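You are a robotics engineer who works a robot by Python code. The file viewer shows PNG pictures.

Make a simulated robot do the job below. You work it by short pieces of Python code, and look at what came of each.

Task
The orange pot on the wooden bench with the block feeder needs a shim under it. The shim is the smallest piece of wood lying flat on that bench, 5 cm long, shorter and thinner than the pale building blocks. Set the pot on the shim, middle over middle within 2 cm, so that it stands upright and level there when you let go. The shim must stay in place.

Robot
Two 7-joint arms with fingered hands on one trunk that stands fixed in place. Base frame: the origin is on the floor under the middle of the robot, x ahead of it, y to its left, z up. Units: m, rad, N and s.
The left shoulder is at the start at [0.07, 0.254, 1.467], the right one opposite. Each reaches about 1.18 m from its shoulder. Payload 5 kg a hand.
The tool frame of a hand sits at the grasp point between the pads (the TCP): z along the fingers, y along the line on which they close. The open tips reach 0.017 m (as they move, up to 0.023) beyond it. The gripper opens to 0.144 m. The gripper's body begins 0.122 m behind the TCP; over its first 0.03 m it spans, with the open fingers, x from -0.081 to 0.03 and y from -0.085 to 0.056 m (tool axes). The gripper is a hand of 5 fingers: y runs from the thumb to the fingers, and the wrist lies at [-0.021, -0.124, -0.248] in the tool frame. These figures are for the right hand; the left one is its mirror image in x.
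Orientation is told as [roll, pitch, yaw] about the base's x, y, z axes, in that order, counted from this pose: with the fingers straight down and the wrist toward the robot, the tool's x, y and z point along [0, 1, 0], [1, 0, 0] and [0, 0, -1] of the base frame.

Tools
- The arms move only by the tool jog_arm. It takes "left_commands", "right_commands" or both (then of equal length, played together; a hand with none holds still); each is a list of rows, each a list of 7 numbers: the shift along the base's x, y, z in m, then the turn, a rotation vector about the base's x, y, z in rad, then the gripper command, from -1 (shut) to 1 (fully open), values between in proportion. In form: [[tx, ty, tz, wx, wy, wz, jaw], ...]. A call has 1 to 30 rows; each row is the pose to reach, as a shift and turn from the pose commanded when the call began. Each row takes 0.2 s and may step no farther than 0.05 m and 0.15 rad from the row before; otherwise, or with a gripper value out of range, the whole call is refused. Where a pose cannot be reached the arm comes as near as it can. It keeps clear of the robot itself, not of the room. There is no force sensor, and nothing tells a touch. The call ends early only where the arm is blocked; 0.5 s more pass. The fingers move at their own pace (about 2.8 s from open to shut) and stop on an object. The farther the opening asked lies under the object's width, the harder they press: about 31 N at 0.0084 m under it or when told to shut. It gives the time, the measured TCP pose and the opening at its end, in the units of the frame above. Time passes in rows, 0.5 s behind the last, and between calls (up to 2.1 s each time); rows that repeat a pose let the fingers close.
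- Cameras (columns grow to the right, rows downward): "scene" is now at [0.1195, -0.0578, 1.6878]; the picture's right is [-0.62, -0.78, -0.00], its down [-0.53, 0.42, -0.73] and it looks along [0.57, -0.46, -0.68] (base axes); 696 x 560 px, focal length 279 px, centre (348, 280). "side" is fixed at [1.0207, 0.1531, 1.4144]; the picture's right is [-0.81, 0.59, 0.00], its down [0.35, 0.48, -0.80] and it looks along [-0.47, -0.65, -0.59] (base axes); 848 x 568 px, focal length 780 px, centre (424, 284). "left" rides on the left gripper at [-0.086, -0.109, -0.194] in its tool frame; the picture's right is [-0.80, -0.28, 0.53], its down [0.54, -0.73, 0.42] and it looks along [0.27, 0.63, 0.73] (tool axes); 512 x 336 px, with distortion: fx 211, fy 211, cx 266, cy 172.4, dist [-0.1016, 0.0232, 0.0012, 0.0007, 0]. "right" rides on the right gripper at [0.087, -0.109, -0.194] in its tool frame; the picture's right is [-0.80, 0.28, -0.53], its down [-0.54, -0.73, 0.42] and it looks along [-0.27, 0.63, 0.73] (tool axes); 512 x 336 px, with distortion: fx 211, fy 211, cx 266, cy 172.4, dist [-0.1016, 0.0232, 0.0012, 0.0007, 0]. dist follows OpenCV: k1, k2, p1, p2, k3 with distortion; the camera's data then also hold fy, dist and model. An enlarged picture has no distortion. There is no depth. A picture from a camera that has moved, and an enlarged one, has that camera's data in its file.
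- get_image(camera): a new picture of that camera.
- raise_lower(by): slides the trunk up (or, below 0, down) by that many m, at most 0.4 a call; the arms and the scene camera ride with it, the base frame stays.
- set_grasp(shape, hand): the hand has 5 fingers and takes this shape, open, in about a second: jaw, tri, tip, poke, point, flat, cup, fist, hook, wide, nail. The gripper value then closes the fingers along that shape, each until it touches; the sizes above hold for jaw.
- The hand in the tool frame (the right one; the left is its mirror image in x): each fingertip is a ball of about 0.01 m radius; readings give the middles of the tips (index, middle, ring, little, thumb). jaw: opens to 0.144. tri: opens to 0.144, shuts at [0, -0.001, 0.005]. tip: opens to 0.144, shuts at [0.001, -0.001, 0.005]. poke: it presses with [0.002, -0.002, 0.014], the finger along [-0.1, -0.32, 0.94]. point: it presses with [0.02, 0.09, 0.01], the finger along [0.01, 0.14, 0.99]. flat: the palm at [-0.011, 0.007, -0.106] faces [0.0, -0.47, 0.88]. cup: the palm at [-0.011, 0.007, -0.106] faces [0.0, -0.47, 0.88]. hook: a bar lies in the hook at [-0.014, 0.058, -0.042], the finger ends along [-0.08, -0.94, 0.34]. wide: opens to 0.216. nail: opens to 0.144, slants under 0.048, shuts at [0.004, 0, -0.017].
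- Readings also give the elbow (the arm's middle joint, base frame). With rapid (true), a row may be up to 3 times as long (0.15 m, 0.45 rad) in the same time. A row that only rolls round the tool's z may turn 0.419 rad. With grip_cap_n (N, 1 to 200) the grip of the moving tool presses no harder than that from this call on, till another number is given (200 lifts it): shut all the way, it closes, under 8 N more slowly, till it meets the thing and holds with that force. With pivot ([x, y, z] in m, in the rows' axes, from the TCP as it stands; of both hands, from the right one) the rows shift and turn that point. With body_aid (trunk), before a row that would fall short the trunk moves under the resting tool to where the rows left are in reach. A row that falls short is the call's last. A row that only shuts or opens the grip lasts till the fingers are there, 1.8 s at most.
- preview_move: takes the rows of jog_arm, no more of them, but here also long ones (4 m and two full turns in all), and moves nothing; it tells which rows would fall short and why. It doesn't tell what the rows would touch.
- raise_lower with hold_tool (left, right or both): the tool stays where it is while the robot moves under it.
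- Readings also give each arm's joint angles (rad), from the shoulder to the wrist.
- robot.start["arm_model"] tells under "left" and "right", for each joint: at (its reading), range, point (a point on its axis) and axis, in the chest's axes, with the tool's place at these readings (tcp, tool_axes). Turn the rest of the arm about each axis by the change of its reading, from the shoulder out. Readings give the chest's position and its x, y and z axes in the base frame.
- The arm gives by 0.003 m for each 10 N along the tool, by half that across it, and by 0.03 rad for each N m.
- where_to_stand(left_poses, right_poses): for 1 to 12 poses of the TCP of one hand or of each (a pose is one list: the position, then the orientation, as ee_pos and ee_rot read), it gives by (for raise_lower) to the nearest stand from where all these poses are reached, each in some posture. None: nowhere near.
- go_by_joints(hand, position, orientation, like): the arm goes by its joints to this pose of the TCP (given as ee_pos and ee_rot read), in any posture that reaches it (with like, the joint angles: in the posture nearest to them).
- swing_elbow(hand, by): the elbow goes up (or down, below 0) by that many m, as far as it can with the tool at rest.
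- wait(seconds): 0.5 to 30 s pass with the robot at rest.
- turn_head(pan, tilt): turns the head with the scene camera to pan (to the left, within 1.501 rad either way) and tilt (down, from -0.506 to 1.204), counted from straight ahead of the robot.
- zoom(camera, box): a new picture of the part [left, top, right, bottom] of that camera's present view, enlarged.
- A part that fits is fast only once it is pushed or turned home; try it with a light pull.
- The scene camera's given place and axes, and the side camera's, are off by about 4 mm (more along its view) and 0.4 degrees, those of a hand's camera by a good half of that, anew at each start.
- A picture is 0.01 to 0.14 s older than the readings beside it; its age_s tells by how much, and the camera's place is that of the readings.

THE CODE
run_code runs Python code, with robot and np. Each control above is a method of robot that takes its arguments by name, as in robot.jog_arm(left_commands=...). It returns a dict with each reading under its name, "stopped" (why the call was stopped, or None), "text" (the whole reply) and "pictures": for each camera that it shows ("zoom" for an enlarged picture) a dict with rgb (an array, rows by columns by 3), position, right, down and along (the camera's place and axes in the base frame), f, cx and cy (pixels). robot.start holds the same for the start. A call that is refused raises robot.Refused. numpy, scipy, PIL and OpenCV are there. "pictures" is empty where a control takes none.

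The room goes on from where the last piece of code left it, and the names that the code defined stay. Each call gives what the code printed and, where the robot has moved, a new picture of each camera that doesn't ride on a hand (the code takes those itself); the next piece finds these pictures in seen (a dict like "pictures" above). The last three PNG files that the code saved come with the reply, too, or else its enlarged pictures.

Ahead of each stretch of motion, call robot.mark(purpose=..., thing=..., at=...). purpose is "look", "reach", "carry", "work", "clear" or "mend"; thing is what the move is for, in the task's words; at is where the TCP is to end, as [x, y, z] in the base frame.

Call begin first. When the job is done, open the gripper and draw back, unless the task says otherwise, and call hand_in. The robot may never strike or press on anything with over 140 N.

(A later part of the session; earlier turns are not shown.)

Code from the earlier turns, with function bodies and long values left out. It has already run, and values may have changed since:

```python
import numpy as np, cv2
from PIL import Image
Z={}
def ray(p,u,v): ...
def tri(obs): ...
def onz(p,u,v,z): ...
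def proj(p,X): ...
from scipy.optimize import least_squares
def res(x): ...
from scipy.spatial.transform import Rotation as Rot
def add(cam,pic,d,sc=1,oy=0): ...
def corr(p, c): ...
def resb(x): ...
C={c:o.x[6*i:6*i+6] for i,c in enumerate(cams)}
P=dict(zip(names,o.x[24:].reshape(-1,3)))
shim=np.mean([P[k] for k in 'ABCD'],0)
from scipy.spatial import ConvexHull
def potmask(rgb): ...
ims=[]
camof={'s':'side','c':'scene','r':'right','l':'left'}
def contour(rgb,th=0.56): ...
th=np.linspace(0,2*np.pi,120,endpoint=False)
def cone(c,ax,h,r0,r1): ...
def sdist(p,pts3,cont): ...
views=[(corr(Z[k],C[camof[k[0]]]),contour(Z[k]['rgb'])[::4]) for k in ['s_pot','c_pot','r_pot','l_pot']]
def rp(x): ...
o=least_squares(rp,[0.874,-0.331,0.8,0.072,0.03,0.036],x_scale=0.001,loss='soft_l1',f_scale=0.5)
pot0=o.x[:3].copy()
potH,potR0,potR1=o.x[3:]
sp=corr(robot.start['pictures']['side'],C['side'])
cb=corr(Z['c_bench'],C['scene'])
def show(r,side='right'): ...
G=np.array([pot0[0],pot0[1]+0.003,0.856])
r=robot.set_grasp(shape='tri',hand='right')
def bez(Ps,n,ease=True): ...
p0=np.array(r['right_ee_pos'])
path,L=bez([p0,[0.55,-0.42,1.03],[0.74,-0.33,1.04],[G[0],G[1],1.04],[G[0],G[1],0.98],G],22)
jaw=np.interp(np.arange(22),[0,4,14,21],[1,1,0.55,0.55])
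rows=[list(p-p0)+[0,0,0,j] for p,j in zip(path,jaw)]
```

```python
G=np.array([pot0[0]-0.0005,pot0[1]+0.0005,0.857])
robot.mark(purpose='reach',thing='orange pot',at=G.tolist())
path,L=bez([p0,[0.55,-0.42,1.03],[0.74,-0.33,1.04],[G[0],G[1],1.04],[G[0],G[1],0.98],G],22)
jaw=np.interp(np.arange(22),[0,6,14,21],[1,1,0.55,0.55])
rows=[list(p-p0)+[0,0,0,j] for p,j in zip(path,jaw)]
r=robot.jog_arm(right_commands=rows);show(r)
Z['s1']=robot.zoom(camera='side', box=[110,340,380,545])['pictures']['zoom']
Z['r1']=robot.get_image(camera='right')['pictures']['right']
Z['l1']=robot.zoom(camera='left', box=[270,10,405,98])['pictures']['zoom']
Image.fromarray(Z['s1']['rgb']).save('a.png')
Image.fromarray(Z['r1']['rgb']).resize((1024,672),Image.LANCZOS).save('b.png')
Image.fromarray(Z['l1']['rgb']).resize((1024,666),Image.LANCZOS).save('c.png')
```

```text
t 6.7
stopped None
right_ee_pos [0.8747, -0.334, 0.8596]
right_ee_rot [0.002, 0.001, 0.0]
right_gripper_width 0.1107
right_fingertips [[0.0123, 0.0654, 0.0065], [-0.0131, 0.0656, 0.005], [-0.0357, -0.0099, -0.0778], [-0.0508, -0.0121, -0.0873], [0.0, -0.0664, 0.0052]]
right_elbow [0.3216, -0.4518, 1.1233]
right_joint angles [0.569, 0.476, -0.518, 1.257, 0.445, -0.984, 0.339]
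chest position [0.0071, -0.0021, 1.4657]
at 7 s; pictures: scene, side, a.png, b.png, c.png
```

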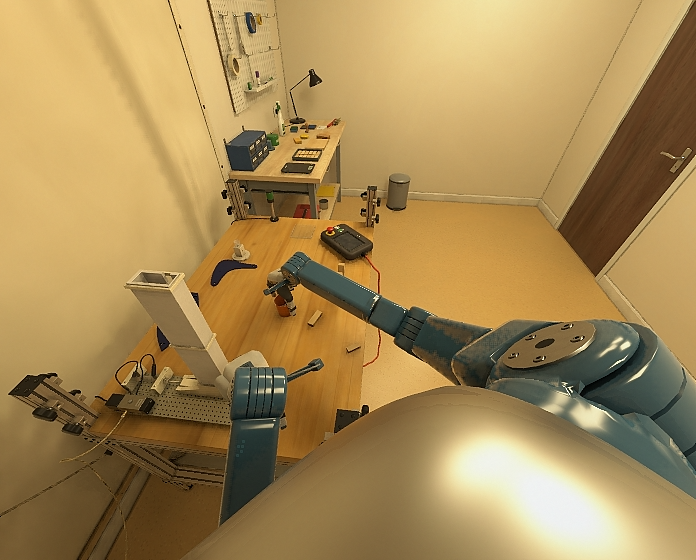

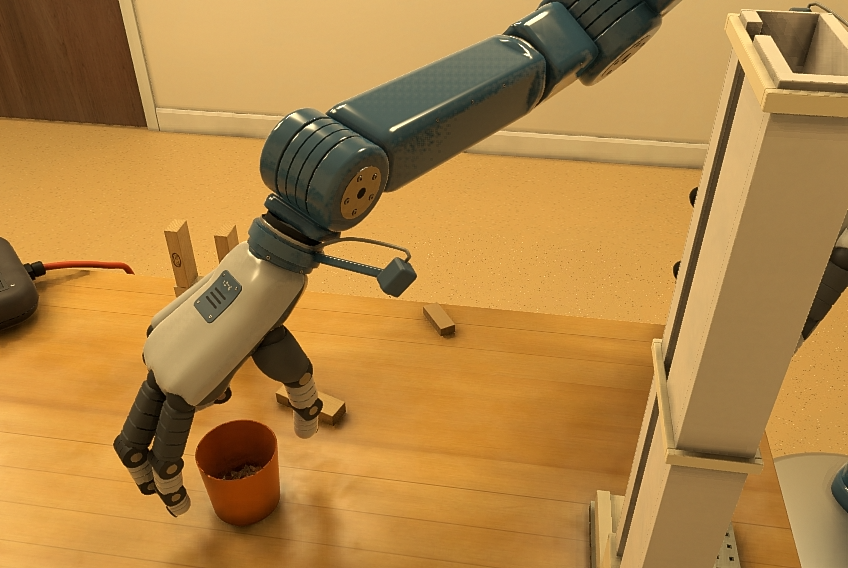

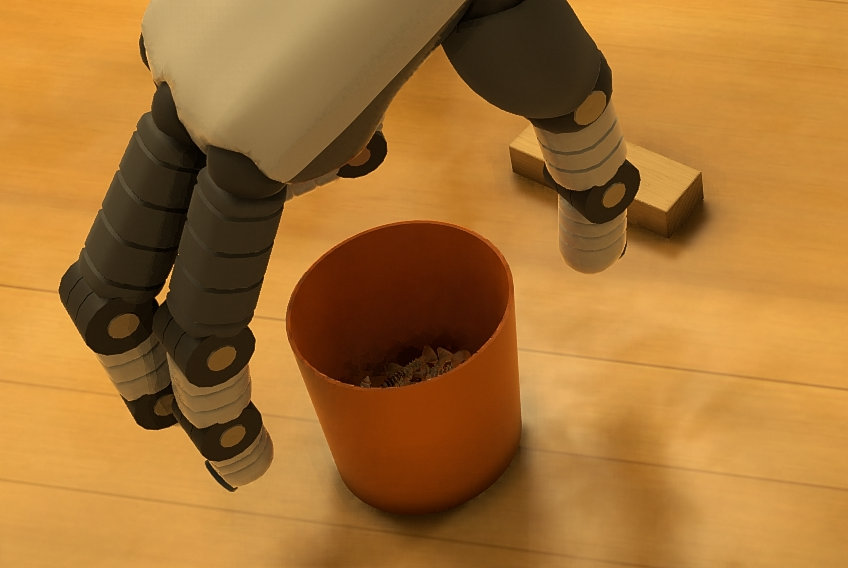

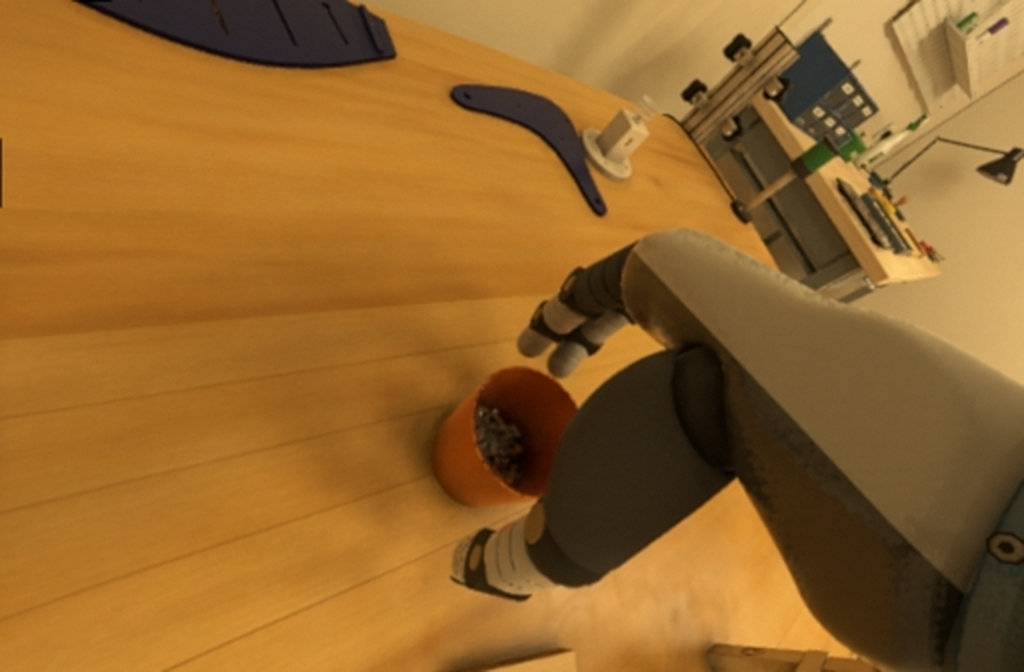

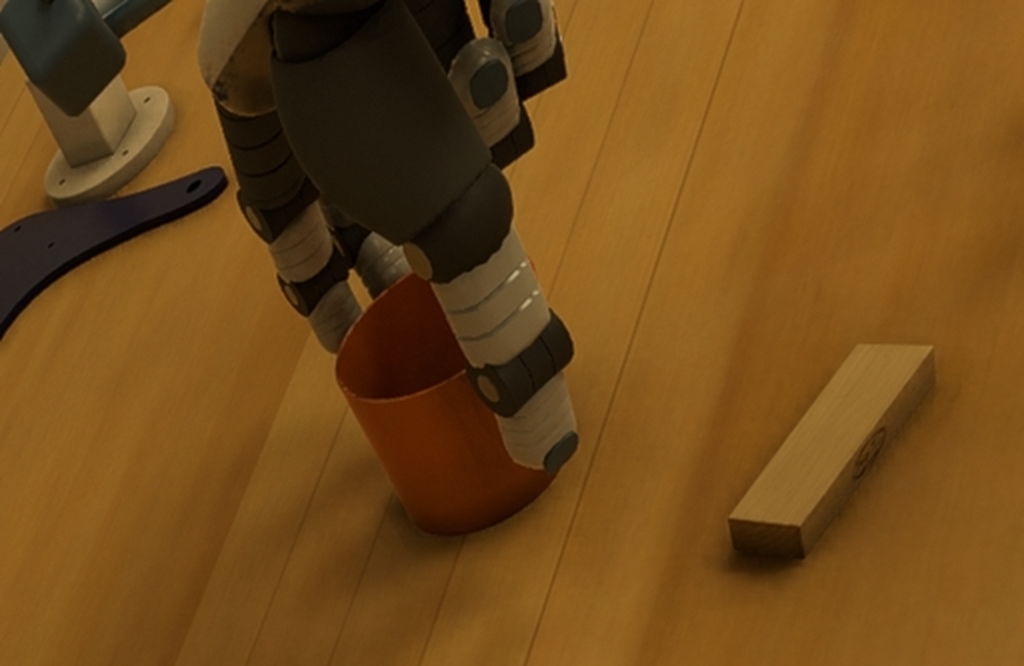

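```python
def toolR(rot):
    return Rot.from_euler('xyz',rot).as_matrix()@np.array([[0,1,0],[1,0,0],[0,0,-1.]]).T
def tips(r):
    return np.array(r['right_ee_pos'])+np.array(r['right_fingertips'])@toolR(r['right_ee_rot']).T
def overlay(p,pts3,sc=1,balls=None):
    im=cv2.resize(p['rgb'],None,fx=sc,fy=sc,interpolation=cv2.INTER_CUBIC).copy()
    for u,v in proj(p,pts3): cv2.circle(im,(int(round((u+.5)*sc-.5)),int(round((v+.5)*sc-.5))),1,(0,255,255),-1)
    if balls is not None:
        for b in balls:
            u,v=proj(p,b)[0];rr=0.01*p['f']/((b-p['position'])@p['along'])
            cv2.circle(im,(int(u*sc),int(v*sc)),int(rr*sc),(0,255,0),1)
    return im
Z['r1z']=robot.zoom(camera='right', box=[170,150,350,310])['pictures']['zoom']
pc=cone(pot0,[0,0,1],potH,potR0,potR1);T=tips(r)[[0,1,4]];print(T)
Image.fromarray(overlay(corr(Z['s1'],C['side']),pc,1,T)).save('a.png')
Image.fromarray(overlay(corr(Z['r1z'],C['right']),pc,2,T)).save('b.png')
Image.fromarray(overlay(corr(Z['l1'],C['left']),pc,2,T)).save('c.png')
print({a:b for a,b in Z['l1'].items() if a!='rgb'})
```

```text
[[ 0.9401 -0.3217  0.8531]
 [ 0.9403 -0.3471  0.8545]
 [ 0.8083 -0.334   0.8545]]
{'position': array([ 0.3923, -0.184 ,  1.1875]), 'right': array([-0.2845, -0.7962, -0.534 ]), 'down': array([-0.7273,  0.5421, -0.4208]), 'along': array([ 0.6246,  0.2687, -0.7333]), 'f': 677.0, 'cx': 4.2, 'cy': 574.8, 'age_s': 0.055}
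at 7 s; pictures: a.png, b.png, c.png
```

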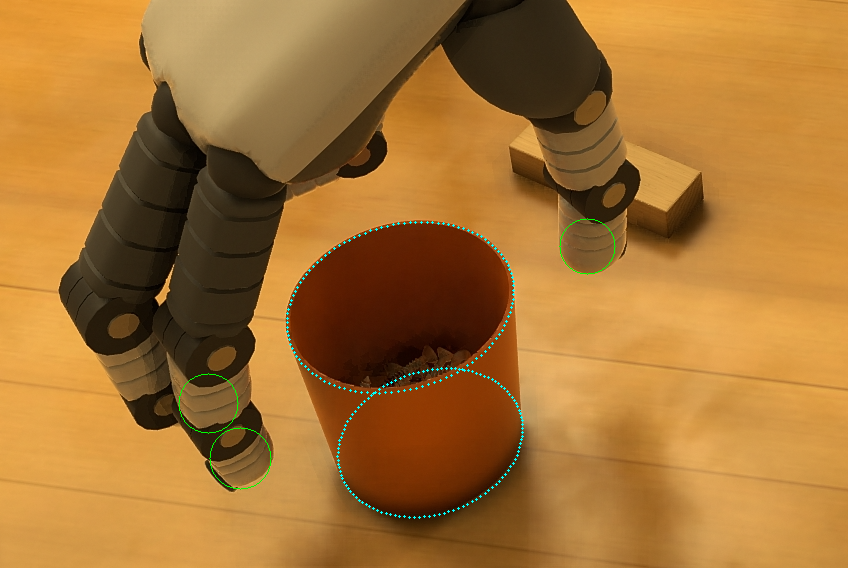

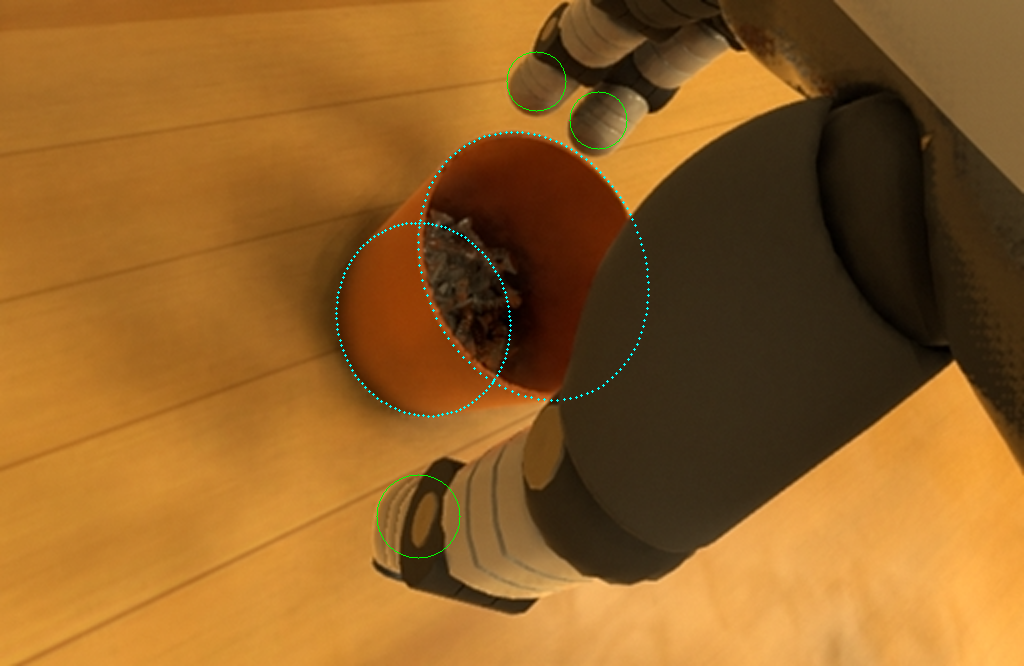

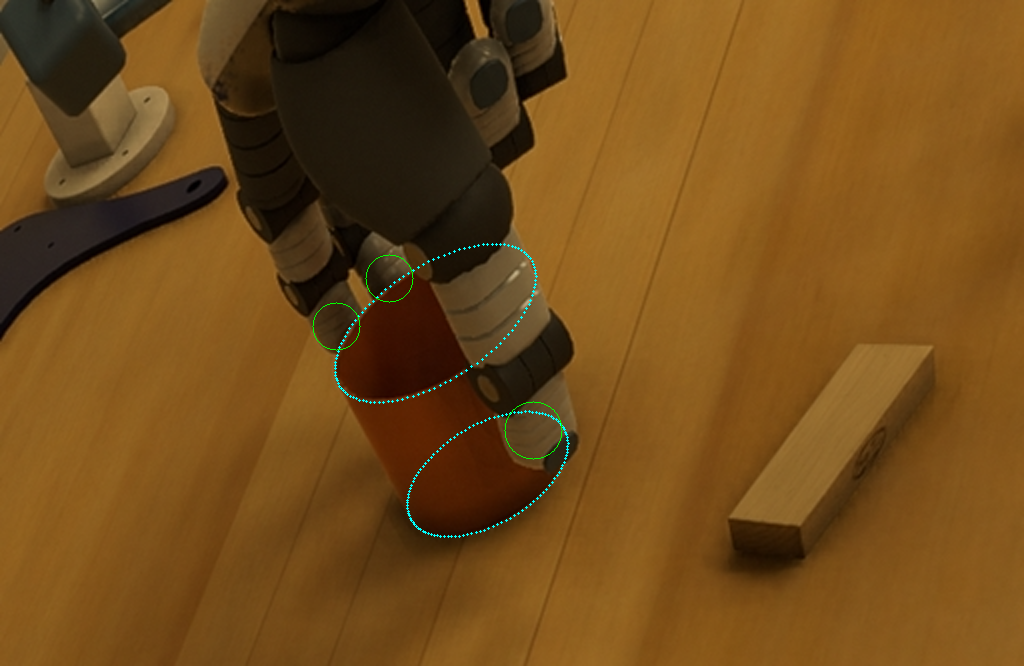

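```python
d=np.array([0.0005,-0.0014,-0.005])
robot.mark(purpose='reach',thing='orange pot',at=(np.array(r['right_ee_pos'])+d).tolist())
rows=[list(d*0.6)+[0,0,0,0.35],list(d)+[0,0,0,0.15],list(d)+[0,0,0,-1]]
r=robot.jog_arm(right_commands=rows,grip_cap_n=14);show(r)
Z['s2']=robot.zoom(camera='side', box=[110,340,380,545])['pictures']['zoom']
Z['r2']=robot.zoom(camera='right', box=[170,150,350,310])['pictures']['zoom']
T=tips(r)[[0,1,4]];print(T)
Image.fromarray(overlay(corr(Z['s2'],C['side']),pc,1,T)).save('a.png')
Image.fromarray(overlay(corr(Z['r2'],C['right']),pc,2,T)).save('b.png')
```

```text
t 8.9
stopped None
right_ee_pos [0.8751, -0.3362, 0.8547]
right_ee_rot [0.002, 0.001, 0.0]
right_gripper_width 0.0633
right_fingertips [[0.012, 0.0411, 0.0043], [-0.0118, 0.0395, 0.0049], [-0.0342, -0.0101, -0.0819], [-0.0512, -0.0105, -0.0913], [0.0005, -0.0438, 0.0033]]
right_elbow [0.324, -0.4481, 1.1299]
right_joint angles [0.569, 0.475, -0.518, 1.244, 0.447, -0.974, 0.333]
chest position [0.0073, -0.0022, 1.4656]
[[ 0.9162 -0.3242  0.8504]
 [ 0.9146 -0.348   0.8497]
 [ 0.8313 -0.3357  0.8514]]
at 9 s; pictures: scene, side, a.png, b.png
```

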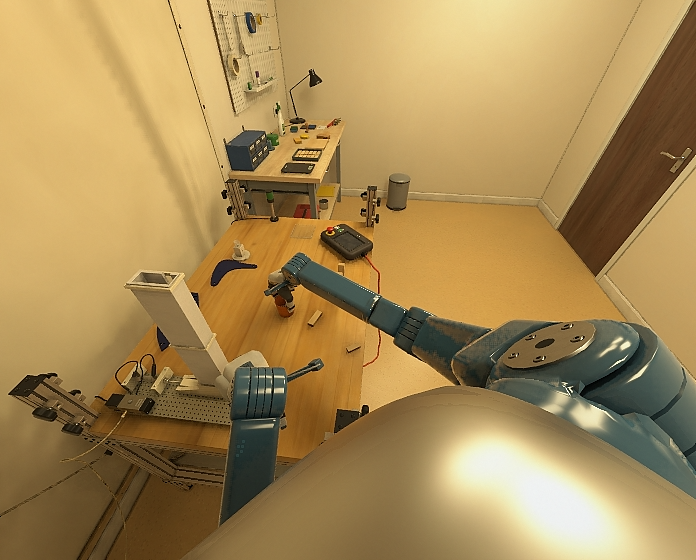

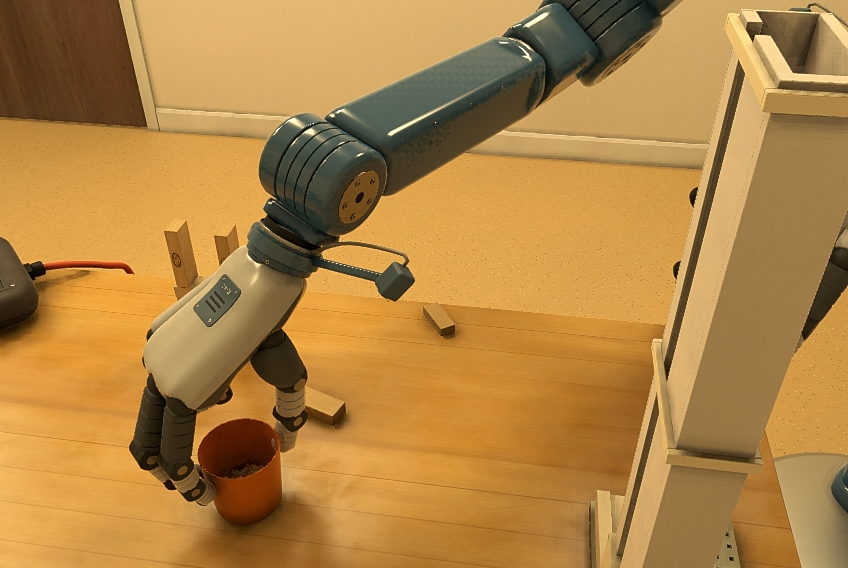

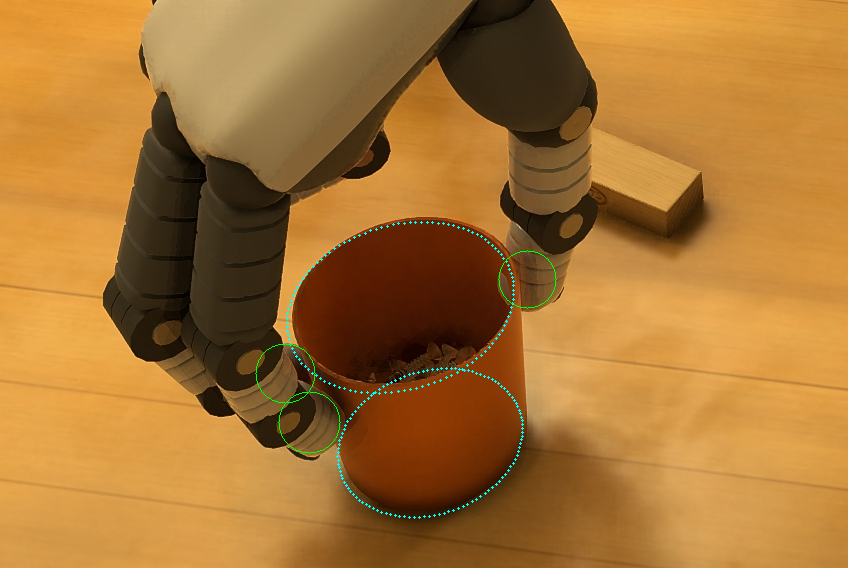

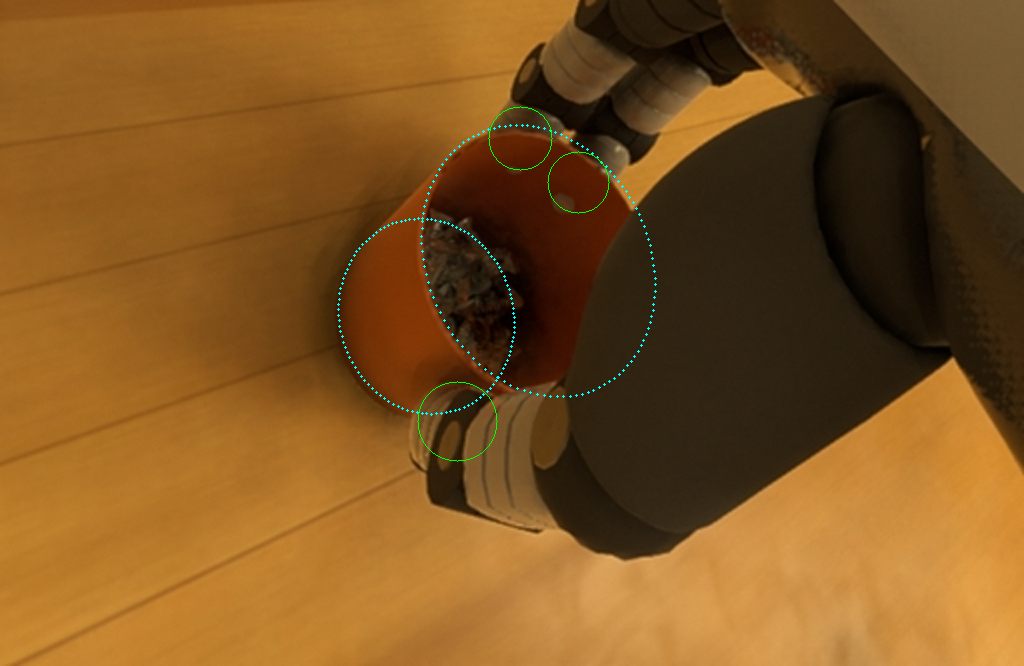

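```python
p1=np.array(r['right_ee_pos'])
Hh=np.array([shim[0]+0.0015,shim[1],p1[2]+0.012+0.014])
path,L=bez([p1,p1+[0,0,0.085],[0.74,-0.335,0.945],[Hh[0]+0.02,Hh[1]+0.02,0.95],Hh+[0,0,0.055],Hh],20)
print(L,np.linalg.norm(np.diff(path,axis=0),axis=1).max());print(path)
rows=[list(p-p1)+[0,0,0,-1] for p in path]
pv=robot.preview_move(right_commands=rows)['text'];print(pv)
if 'every row is in reach' in pv:
    robot.mark(purpose='carry',thing='orange pot',at=(Hh-[0,0,0.014]).tolist())
    r=robot.jog_arm(right_commands=rows);show(r)
    Z['s3']=robot.zoom(camera='side', box=[350,220,530,340])['pictures']['zoom']
    Z['r3']=robot.zoom(camera='right', box=[170,150,350,310])['pictures']['zoom']
    Z['l3']=robot.zoom(camera='left', box=[392,50,512,140])['pictures']['zoom']
    Image.fromarray(Z['s3']['rgb']).save('a.png')
    Image.fromarray(Z['r3']['rgb']).resize((1024,666),Image.LANCZOS).save('b.png')
    Image.fromarray(Z['l3']['rgb']).resize((1024,666),Image.LANCZOS).save('c.png')
```

```text
0.3961680639703932 0.029609384352445506
[[ 0.875  -0.3362  0.8576]
 [ 0.8741 -0.3362  0.8657]
 [ 0.8702 -0.3363  0.8781]
 [ 0.8608 -0.337   0.8923]
 [ 0.845  -0.3388  0.9055]
 [ 0.8242 -0.342   0.9162]
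 [ 0.8    -0.3467  0.9245]
 [ 0.7736 -0.3529  0.9307]
 [ 0.746  -0.3606  0.9351]
 [ 0.7178 -0.3693  0.938 ]
 [ 0.6899 -0.3791  0.9393]
 [ 0.6629 -0.3896  0.9393]
 [ 0.6373 -0.4006  0.9377]
 [ 0.614  -0.4115  0.9341]
 [ 0.5937 -0.4221  0.928 ]
 [ 0.5782 -0.4311  0.9179]
 [ 0.5697 -0.4367  0.9043]
 [ 0.5672 -0.4386  0.8918]
 [ 0.5668 -0.439   0.8836]
 [ 0.5667 -0.439   0.8807]]
every row is in reach
right fingertips at the last pose, as now bent (base frame): [[0.607, -0.425, 0.875], [0.606, -0.449, 0.875], [0.556, -0.472, 0.962], [0.555, -0.488, 0.971], [0.522, -0.437, 0.876]]
t 13.4
stopped None
right_ee_pos [0.5684, -0.4351, 0.8801]
right_ee_rot [0.002, 0.001, 0.0]
right_gripper_width 0.0611
right_fingertips [[0.0125, 0.0412, 0.0065], [-0.0118, 0.0395, 0.0049], [-0.0345, -0.0062, -0.0928], [-0.0519, -0.0085, -0.0992], [0.0005, -0.0438, 0.0033]]
right_elbow [0.047, -0.6302, 1.1853]
right_joint angles [-0.202, 0.942, -0.201, 2.016, 0.483, -0.937, 0.599]
chest position [0.005, -0.0041, 1.4668]
at 13 s; pictures: scene, side, a.png, b.png, c.png
```

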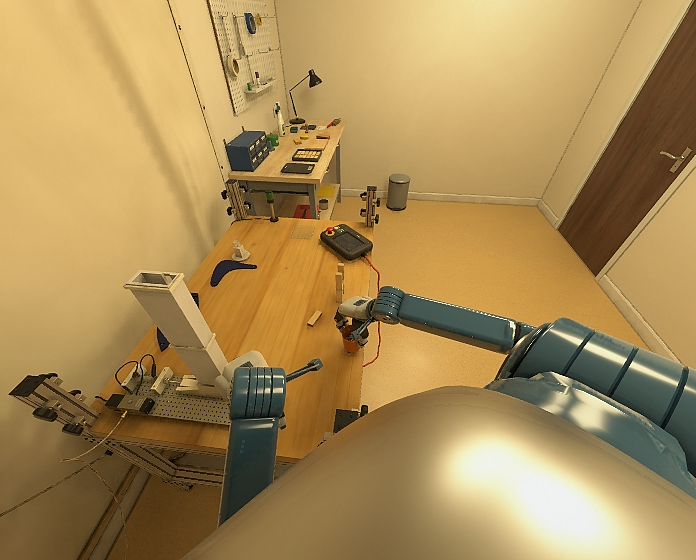

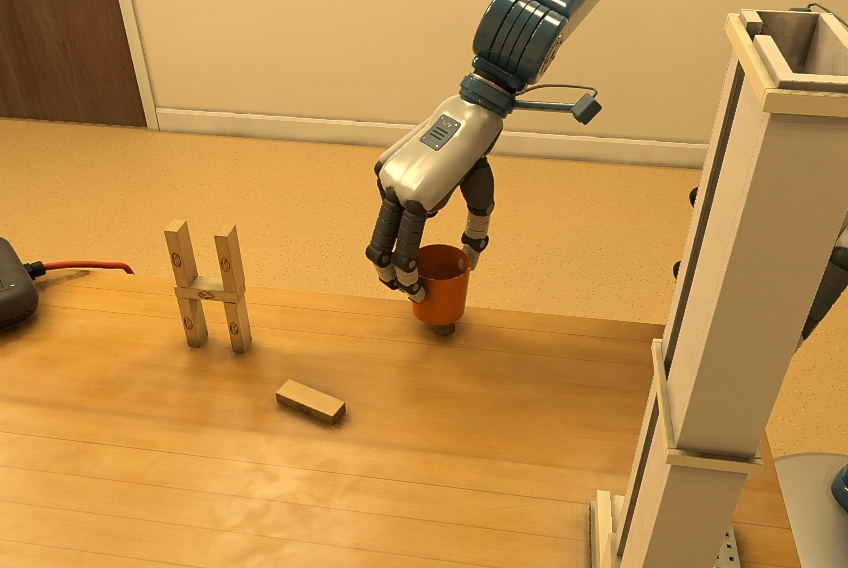

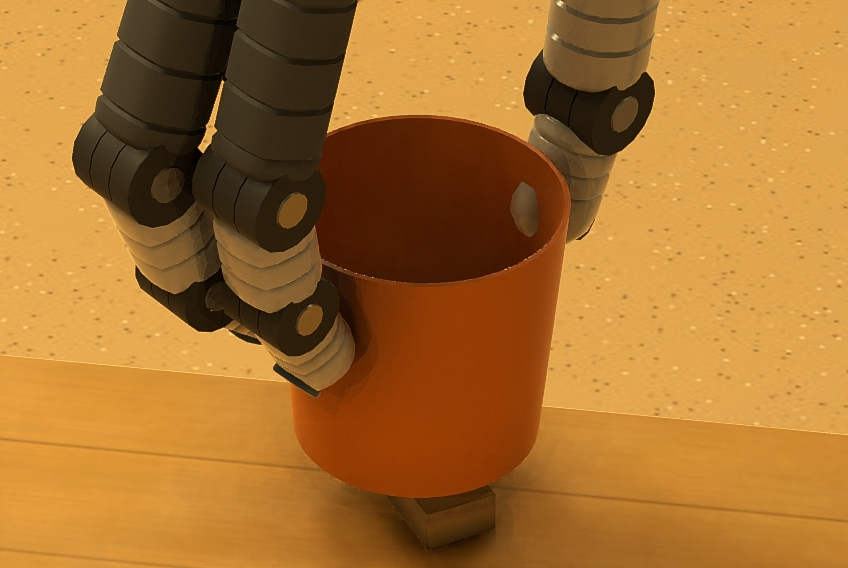

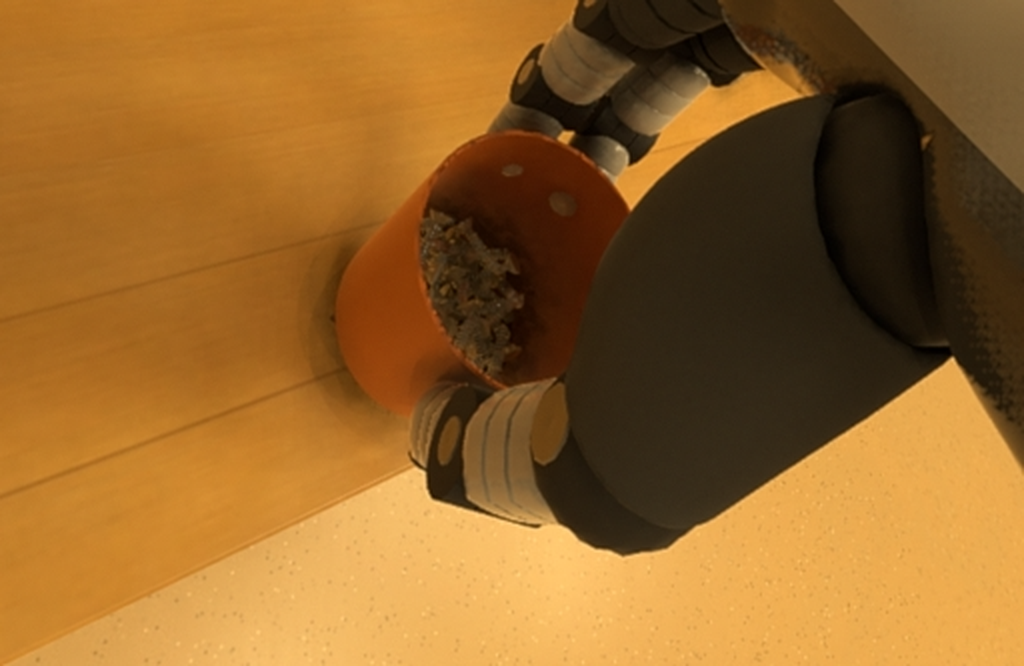

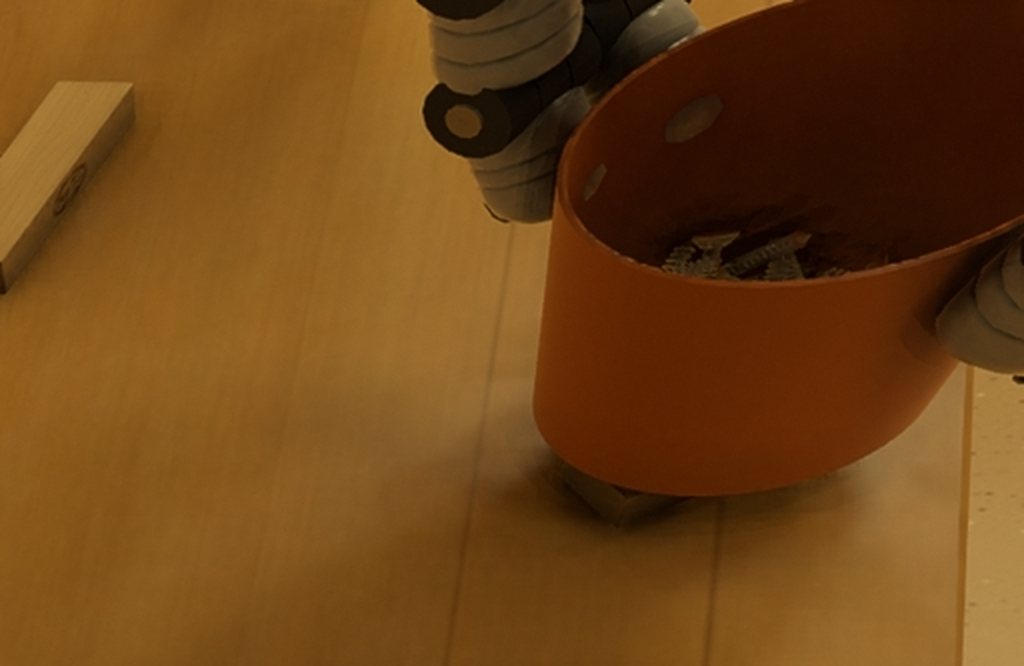

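```python
Z['c3']=robot.zoom(camera='scene', box=[322,315,382,363])['pictures']['zoom']
def edgepts(p,model,w=10):
    # search along the model outline's normals for the pot-to-background step; keep those with wood or floor behind
    uv=proj(p,model);h=ConvexHull(uv);poly=uv[h.vertices]
    seg=np.vstack([poly,poly[:1]]);s=np.r_[0,np.cumsum(np.linalg.norm(np.diff(seg,axis=0),axis=1))]
    ss=np.linspace(0,s[-1],160,endpoint=False)
    at=lambda q:np.stack([np.interp(q%s[-1],s,seg[:,0]),np.interp(q%s[-1],s,seg[:,1])],1)
    Q=at(ss);Tn=at(ss+3)-at(ss-3);N=np.stack([Tn[:,1],-Tn[:,0]],1);N/=np.linalg.norm(N,axis=1)[:,None]
    if np.mean(np.sum((Q-Q.mean(0))*N,1))<0:N=-N
    R=potmask(p['rgb']);H,W=R.shape;out=[]
    from scipy.ndimage import map_coordinates
    k=np.arange(-w,w+.01,.25)
    for q,n in zip(Q,N):
        L=q+k[:,None]*n
        if L.min()<1 or L[:,0].max()>W-2 or L[:,1].max()>H-2: continue
        v=map_coordinates(R,[L[:,1],L[:,0]],order=1)
        a,b=v[:8].mean(),v[-8:].mean()
        if a<0.5 and 0.6<b<0.77:
            i=np.argmax(v>0.56)
            if (v[i:]>0.55).all(): out.append(L[i]-0.125*n)
    return np.array(out)
def fitpot(keys,x0,ws=(14,8)):
    x=np.array(x0,float)
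    for w in ws:
        V=[]
        for k in keys:
            p=corr(Z[k],C[camof[k[0]]]);e=edgepts(p,cone(x[:3],[x[3],x[4],1],potH,potR0,potR1),w)
            if len(e)>3:V.append((k,p,e))
        f=lambda y:np.concatenate([(sdist(p,cone(y[:3],[y[3],y[4],1],potH,potR0,potR1),e)-0.5)/p['f']*np.linalg.norm(y[:3]-p['position'])*1000 for k,p,e in V])
        o=least_squares(f,x,x_scale=[.001]*3+[.01]*2,loss='soft_l1',f_scale=0.2);x=o.x
    print([(k,len(e)) for k,p,e in V],'rms mm',np.sqrt(np.mean(o.fun**2)))
    return x,V
# the same fit on the standing pot, as a reference
xr,_=fitpot(['s_pot','c_pot','r_pot','l_pot'],list(pot0)+[0,0]);print('standing',xr)
tcp=np.array(r['right_ee_pos'])
x3,V=fitpot(['s3','c3','r3','l3'],list(tcp+[-0.0015,0,-0.056])+[0,0]);print('held',x3,'rel',x3[:3]-tcp,'shim',shim)
for ks in (['s3','l3'],['s3','r3'],['s3','c3','l3']): print(ks,fitpot(ks,x3)[0])
shimpts=np.array([P[k] for k in ['A','B','C','D',"C'","D'"]])
ims=[]
for k,p,e in V:
    im=overlay(p,cone(x3[:3],[x3[3],x3[4],1],potH,potR0,potR1))
    for u,v in e: cv2.circle(im,(int(round(u)),int(round(v))),1,(255,0,255),-1)
    for u,v in proj(p,shimpts): cv2.circle(im,(int(round(u)),int(round(v))),3,(0,255,0),1)
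    ims.append(cv2.resize(im,(696,480)))
Image.fromarray(np.vstack([np.hstack(ims[:2]),np.hstack(ims[2:])])).save('a.png')
```

```text
[('s_pot', 125), ('c_pot', 155), ('r_pot', 160), ('l_pot', 150)] rms mm 0.37592120683139796
standing [ 0.8755 -0.3358  0.7986  0.0027 -0.0011]
[('s3', 100), ('c3', 70), ('r3', 58), ('l3', 50)] rms mm 0.6231162329676443
held [ 0.5677 -0.4373  0.8231  0.0021  0.013 ] rel [-0.0007 -0.0022 -0.057 ] shim [ 0.5652 -0.439   0.8104]
[('s3', 100), ('l3', 53)] rms mm 0.7480374769818853
['s3', 'l3'] [ 0.5679 -0.4374  0.8231 -0.0001  0.0165]
[('s3', 102), ('r3', 57)] rms mm 0.43523024959839773
['s3', 'r3'] [ 0.5679 -0.437   0.8232  0.0002  0.0094]
[('s3', 101), ('c3', 70), ('l3', 50)] rms mm 0.5576978348122681
['s3', 'c3', 'l3'] [ 0.5678 -0.4374  0.823  -0.0009  0.0119]
at 13 s; pictures: a.png
```

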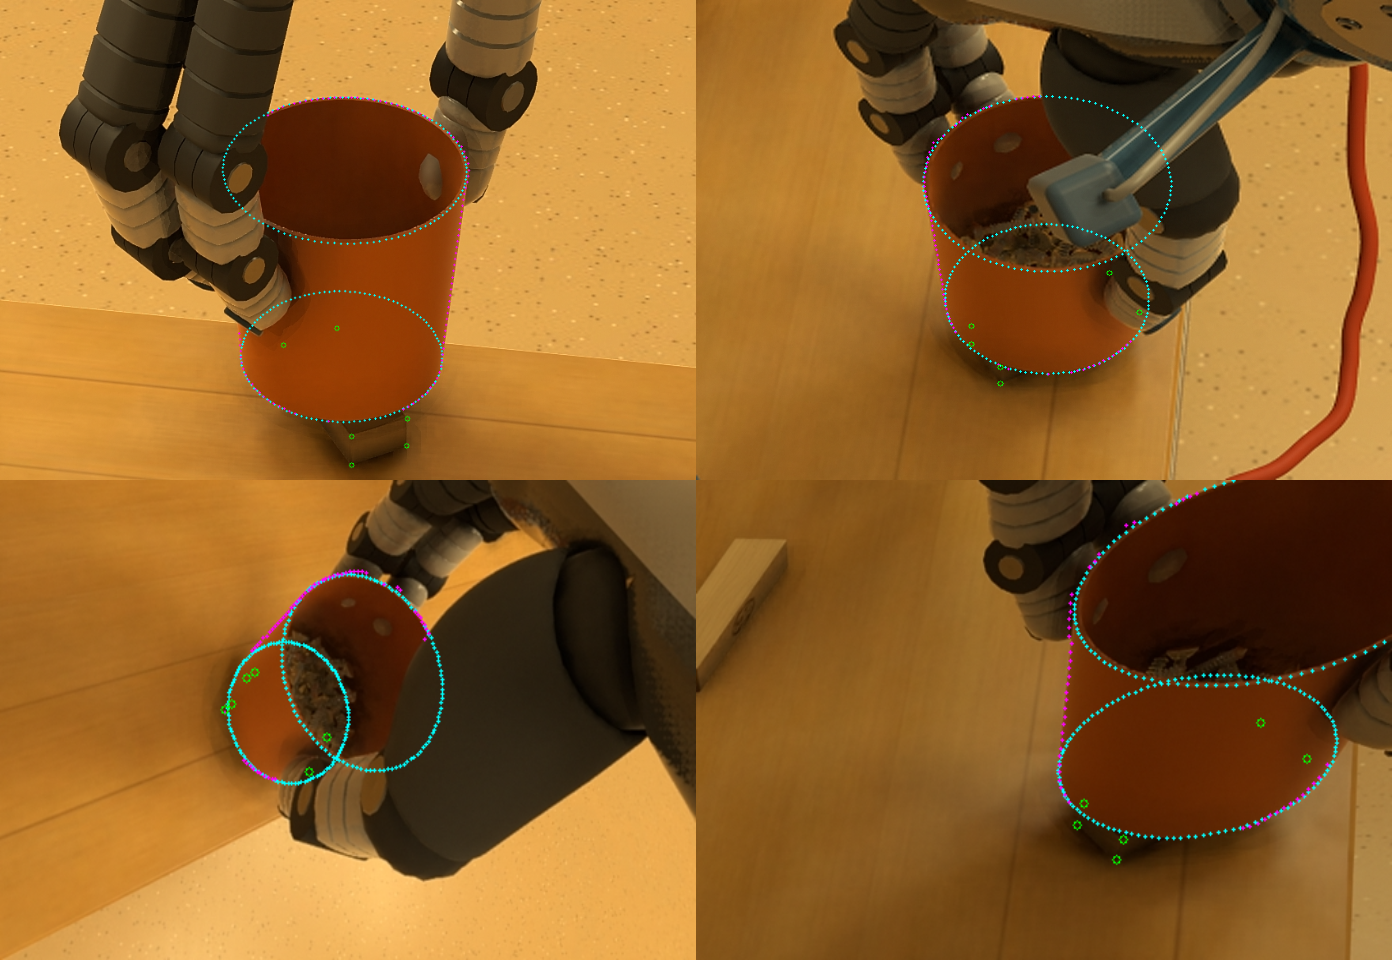

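```python
d=np.array([shim[0]-x3[0],shim[1]-x3[1],-0.0135])
robot.mark(purpose='carry',thing='orange pot',at=(tcp+d).tolist())
rows=[[d[0]*a,d[1]*a,d[2]*b,0,0,0,-1] for a,b in [(0.5,0.2),(1,0.5),(1,0.75),(1,0.9),(1,1)]]
r=robot.jog_arm(right_commands=rows);show(r)
def look(n):
    Z['s%d'%n]=robot.zoom(camera='side', box=[350,230,530,350])['pictures']['zoom']
    Z['r%d'%n]=robot.zoom(camera='right', box=[170,150,350,310])['pictures']['zoom']
    Z['l%d'%n]=robot.zoom(camera='left', box=[392,50,512,140])['pictures']['zoom']
    Z['c%d'%n]=robot.zoom(camera='scene', box=[322,315,382,363])['pictures']['zoom']
    return [c+str(n) for c in 'scrl']
ks=look(4);tcp=np.array(r['right_ee_pos'])
x4,V=fitpot(ks,list(x3[:3]+d)+list(x3[3:]));print('held',x4,'rel',x4[:3]-tcp,'shim',shim)
Image.fromarray(Z['s4']['rgb']).save('a.png')
Image.fromarray(Z['l4']['rgb']).resize((1024,666),Image.LANCZOS).save('c.png')
```

```text
t 14.5
stopped None
right_ee_pos [0.5642, -0.4389, 0.867]
right_ee_rot [0.002, 0.001, 0.001]
right_gripper_width 0.0611
right_fingertips [[0.0125, 0.0412, 0.0065], [-0.0118, 0.0395, 0.0049], [-0.0345, -0.0062, -0.0928], [-0.0519, -0.0085, -0.0992], [0.0005, -0.0438, 0.0033]]
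right_elbow [0.0414, -0.6286, 1.1836]
right_joint angles [-0.215, 0.934, -0.202, 2.002, 0.471, -0.915, 0.595]
chest position [0.005, -0.0041, 1.4668]
[('s4', 90), ('c4', 62), ('r4', 64), ('l4', 66)] rms mm 0.7700234438242751
held [ 0.5635 -0.4391  0.8112  0.0103  0.0205] rel [-0.0007 -0.0002 -0.0558] shim [ 0.5652 -0.439   0.8104]
at 15 s; pictures: scene, side, a.png, c.png
```

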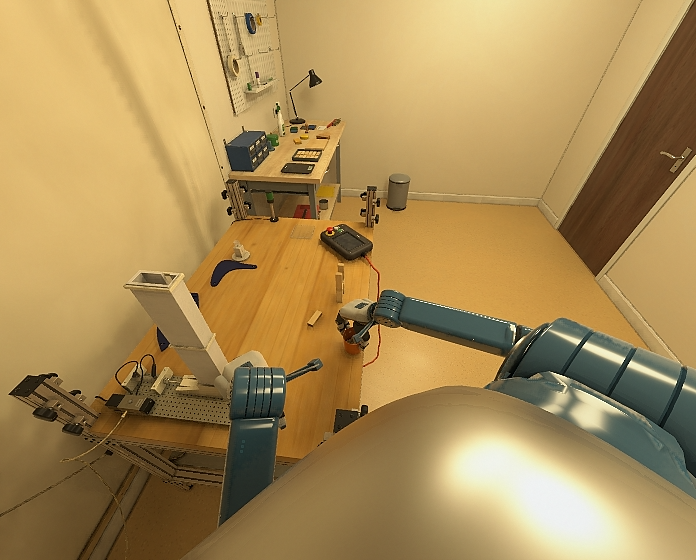

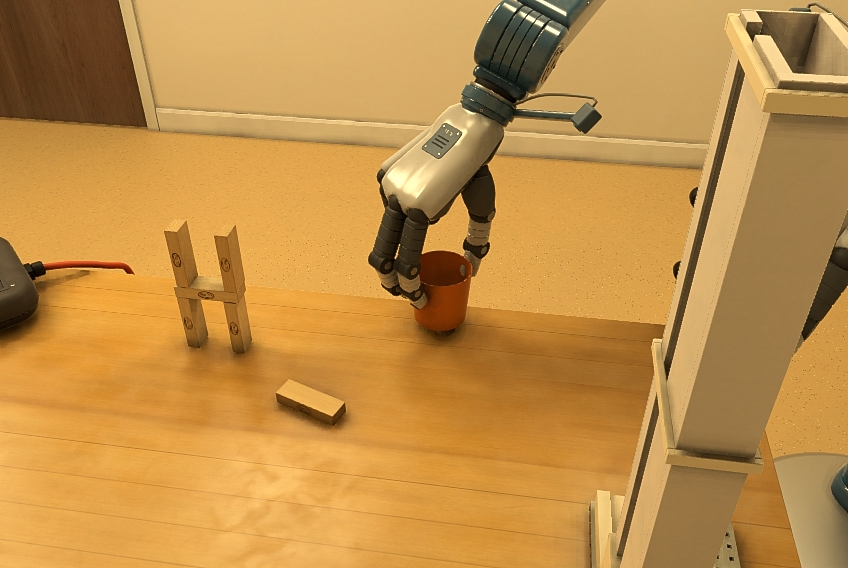

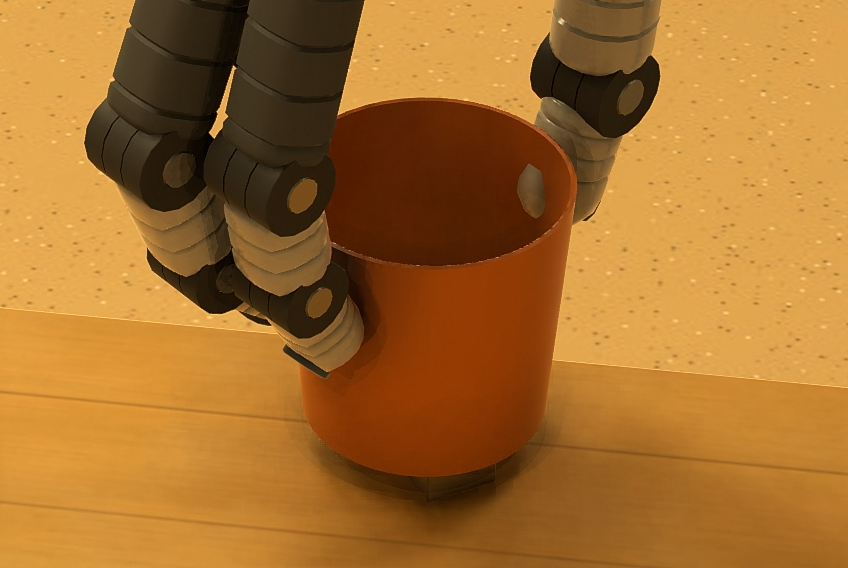

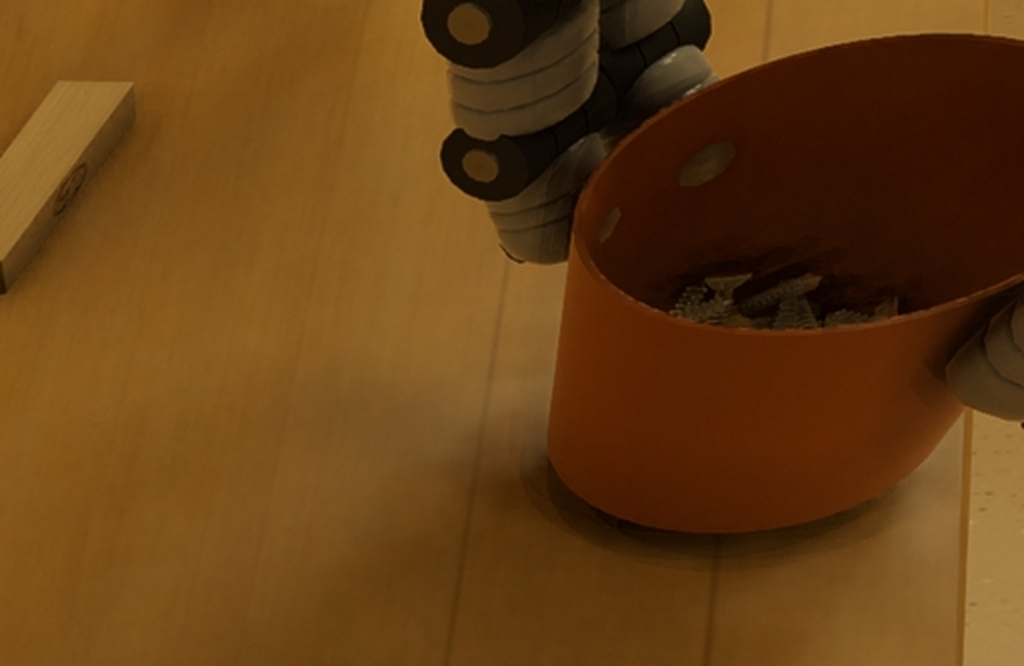

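```python
print(Z['r3']['position'],Z['r4']['position'],Z['r4']['position']-Z['r3']['position'])
def match(pa,pb,box,srch=70):
    a=cv2.cvtColor(pa['rgb'],cv2.COLOR_RGB2GRAY).astype(np.float32);b=cv2.cvtColor(pb['rgb'],cv2.COLOR_RGB2GRAY).astype(np.float32)
    x0,y0,x1,y1=box;t=a[y0:y1,x0:x1]
    X0,Y0=max(0,x0-srch),max(0,y0-srch)
    m=cv2.matchTemplate(b[Y0:y1+srch,X0:x1+srch],t,cv2.TM_CCOEFF_NORMED)
    j,i=np.unravel_index(m.argmax(),m.shape)
    sub=lambda l,c,r_:0.5*(l-r_)/(l-2*c+r_)
    du=X0+i+sub(*m[j,i-1:i+2])-x0;dv=Y0+j+sub(*m[j-1:j+2,i])-y0
    c=np.array([(x0+x1)/2,(y0+y1)/2]);return c,c+[du,dv],m.max()
# index finger's middle joint, in two cameras
a=match(Z['s3'],Z['s4'],(265,180,320,245));b=match(Z['l3'],Z['l4'],(215,45,250,76),40)
print(a,b)
J3=tri([(corr(Z['s3'],C['side']),*a[0]),(corr(Z['l3'],C['left']),*b[0])]);J4=tri([(corr(Z['s4'],C['side']),*a[1]),(corr(Z['l4'],C['left']),*b[1])])
print(J3,J4,J4[0]-J3[0])
print('screws in hand cam',match(Z['r3'],Z['r4'],(215,115,255,170),10))
print('rim in hand cam',match(Z['r3'],Z['r4'],(205,60,290,110),10))
for n in (3,4):
    Z['e']=Z['s%d'%n]
A=cv2.resize(Z['r3']['rgb'],None,fx=1.5,fy=1.5);B=cv2.resize(Z['r4']['rgb'],None,fx=1.5,fy=1.5)
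Image.fromarray(np.hstack([A,B])).save('a.png')
Z['s4b']=robot.zoom(camera='side', box=[400,295,484,351])['pictures']['zoom']
p=corr(Z['s4b'],C['side']);im=np.clip((p['rgb']/255.)**0.6*255,0,255).astype(np.uint8)
for u,v in proj(p,shimpts): cv2.circle(im,(int(round(u)),int(round(v))),4,(0,255,0),1)
for u,v in proj(p,cone(np.r_[shim[:2],0.8104],[0,0,1],potH,potR0,potR1)): cv2.circle(im,(int(round(u)),int(round(v))),1,(0,255,255),1)
Image.fromarray(im).save('b.png')
```

```text
[ 0.4597 -0.3507  1.0743] [ 0.4561 -0.3521  1.0622] [-0.0036 -0.0014 -0.0121]
(array([292.5, 212.5]), array([302.3193, 197.1924]), np.float32(0.9667333)) (array([232.5,  60.5]), array([241.4648,  82.6279]), np.float32(0.96687305))
(array([ 0.6141, -0.4144,  0.9092]), [np.float64(0.011687148660948646), np.float64(0.011687148660948459)]) (array([ 0.61  , -0.4163,  0.8975]), [np.float64(0.01148570588271963), np.float64(0.01148570588271946)]) [-0.0041 -0.0019 -0.0117]
screws in hand cam (array([235. , 142.5]), array([235.0209, 142.4828]), np.float32(0.9716091))
rim in hand cam (array([247.5,  85. ]), array([247.5599,  85.0102]), np.float32(0.9942674))
at 15 s; pictures: a.png, b.png
```

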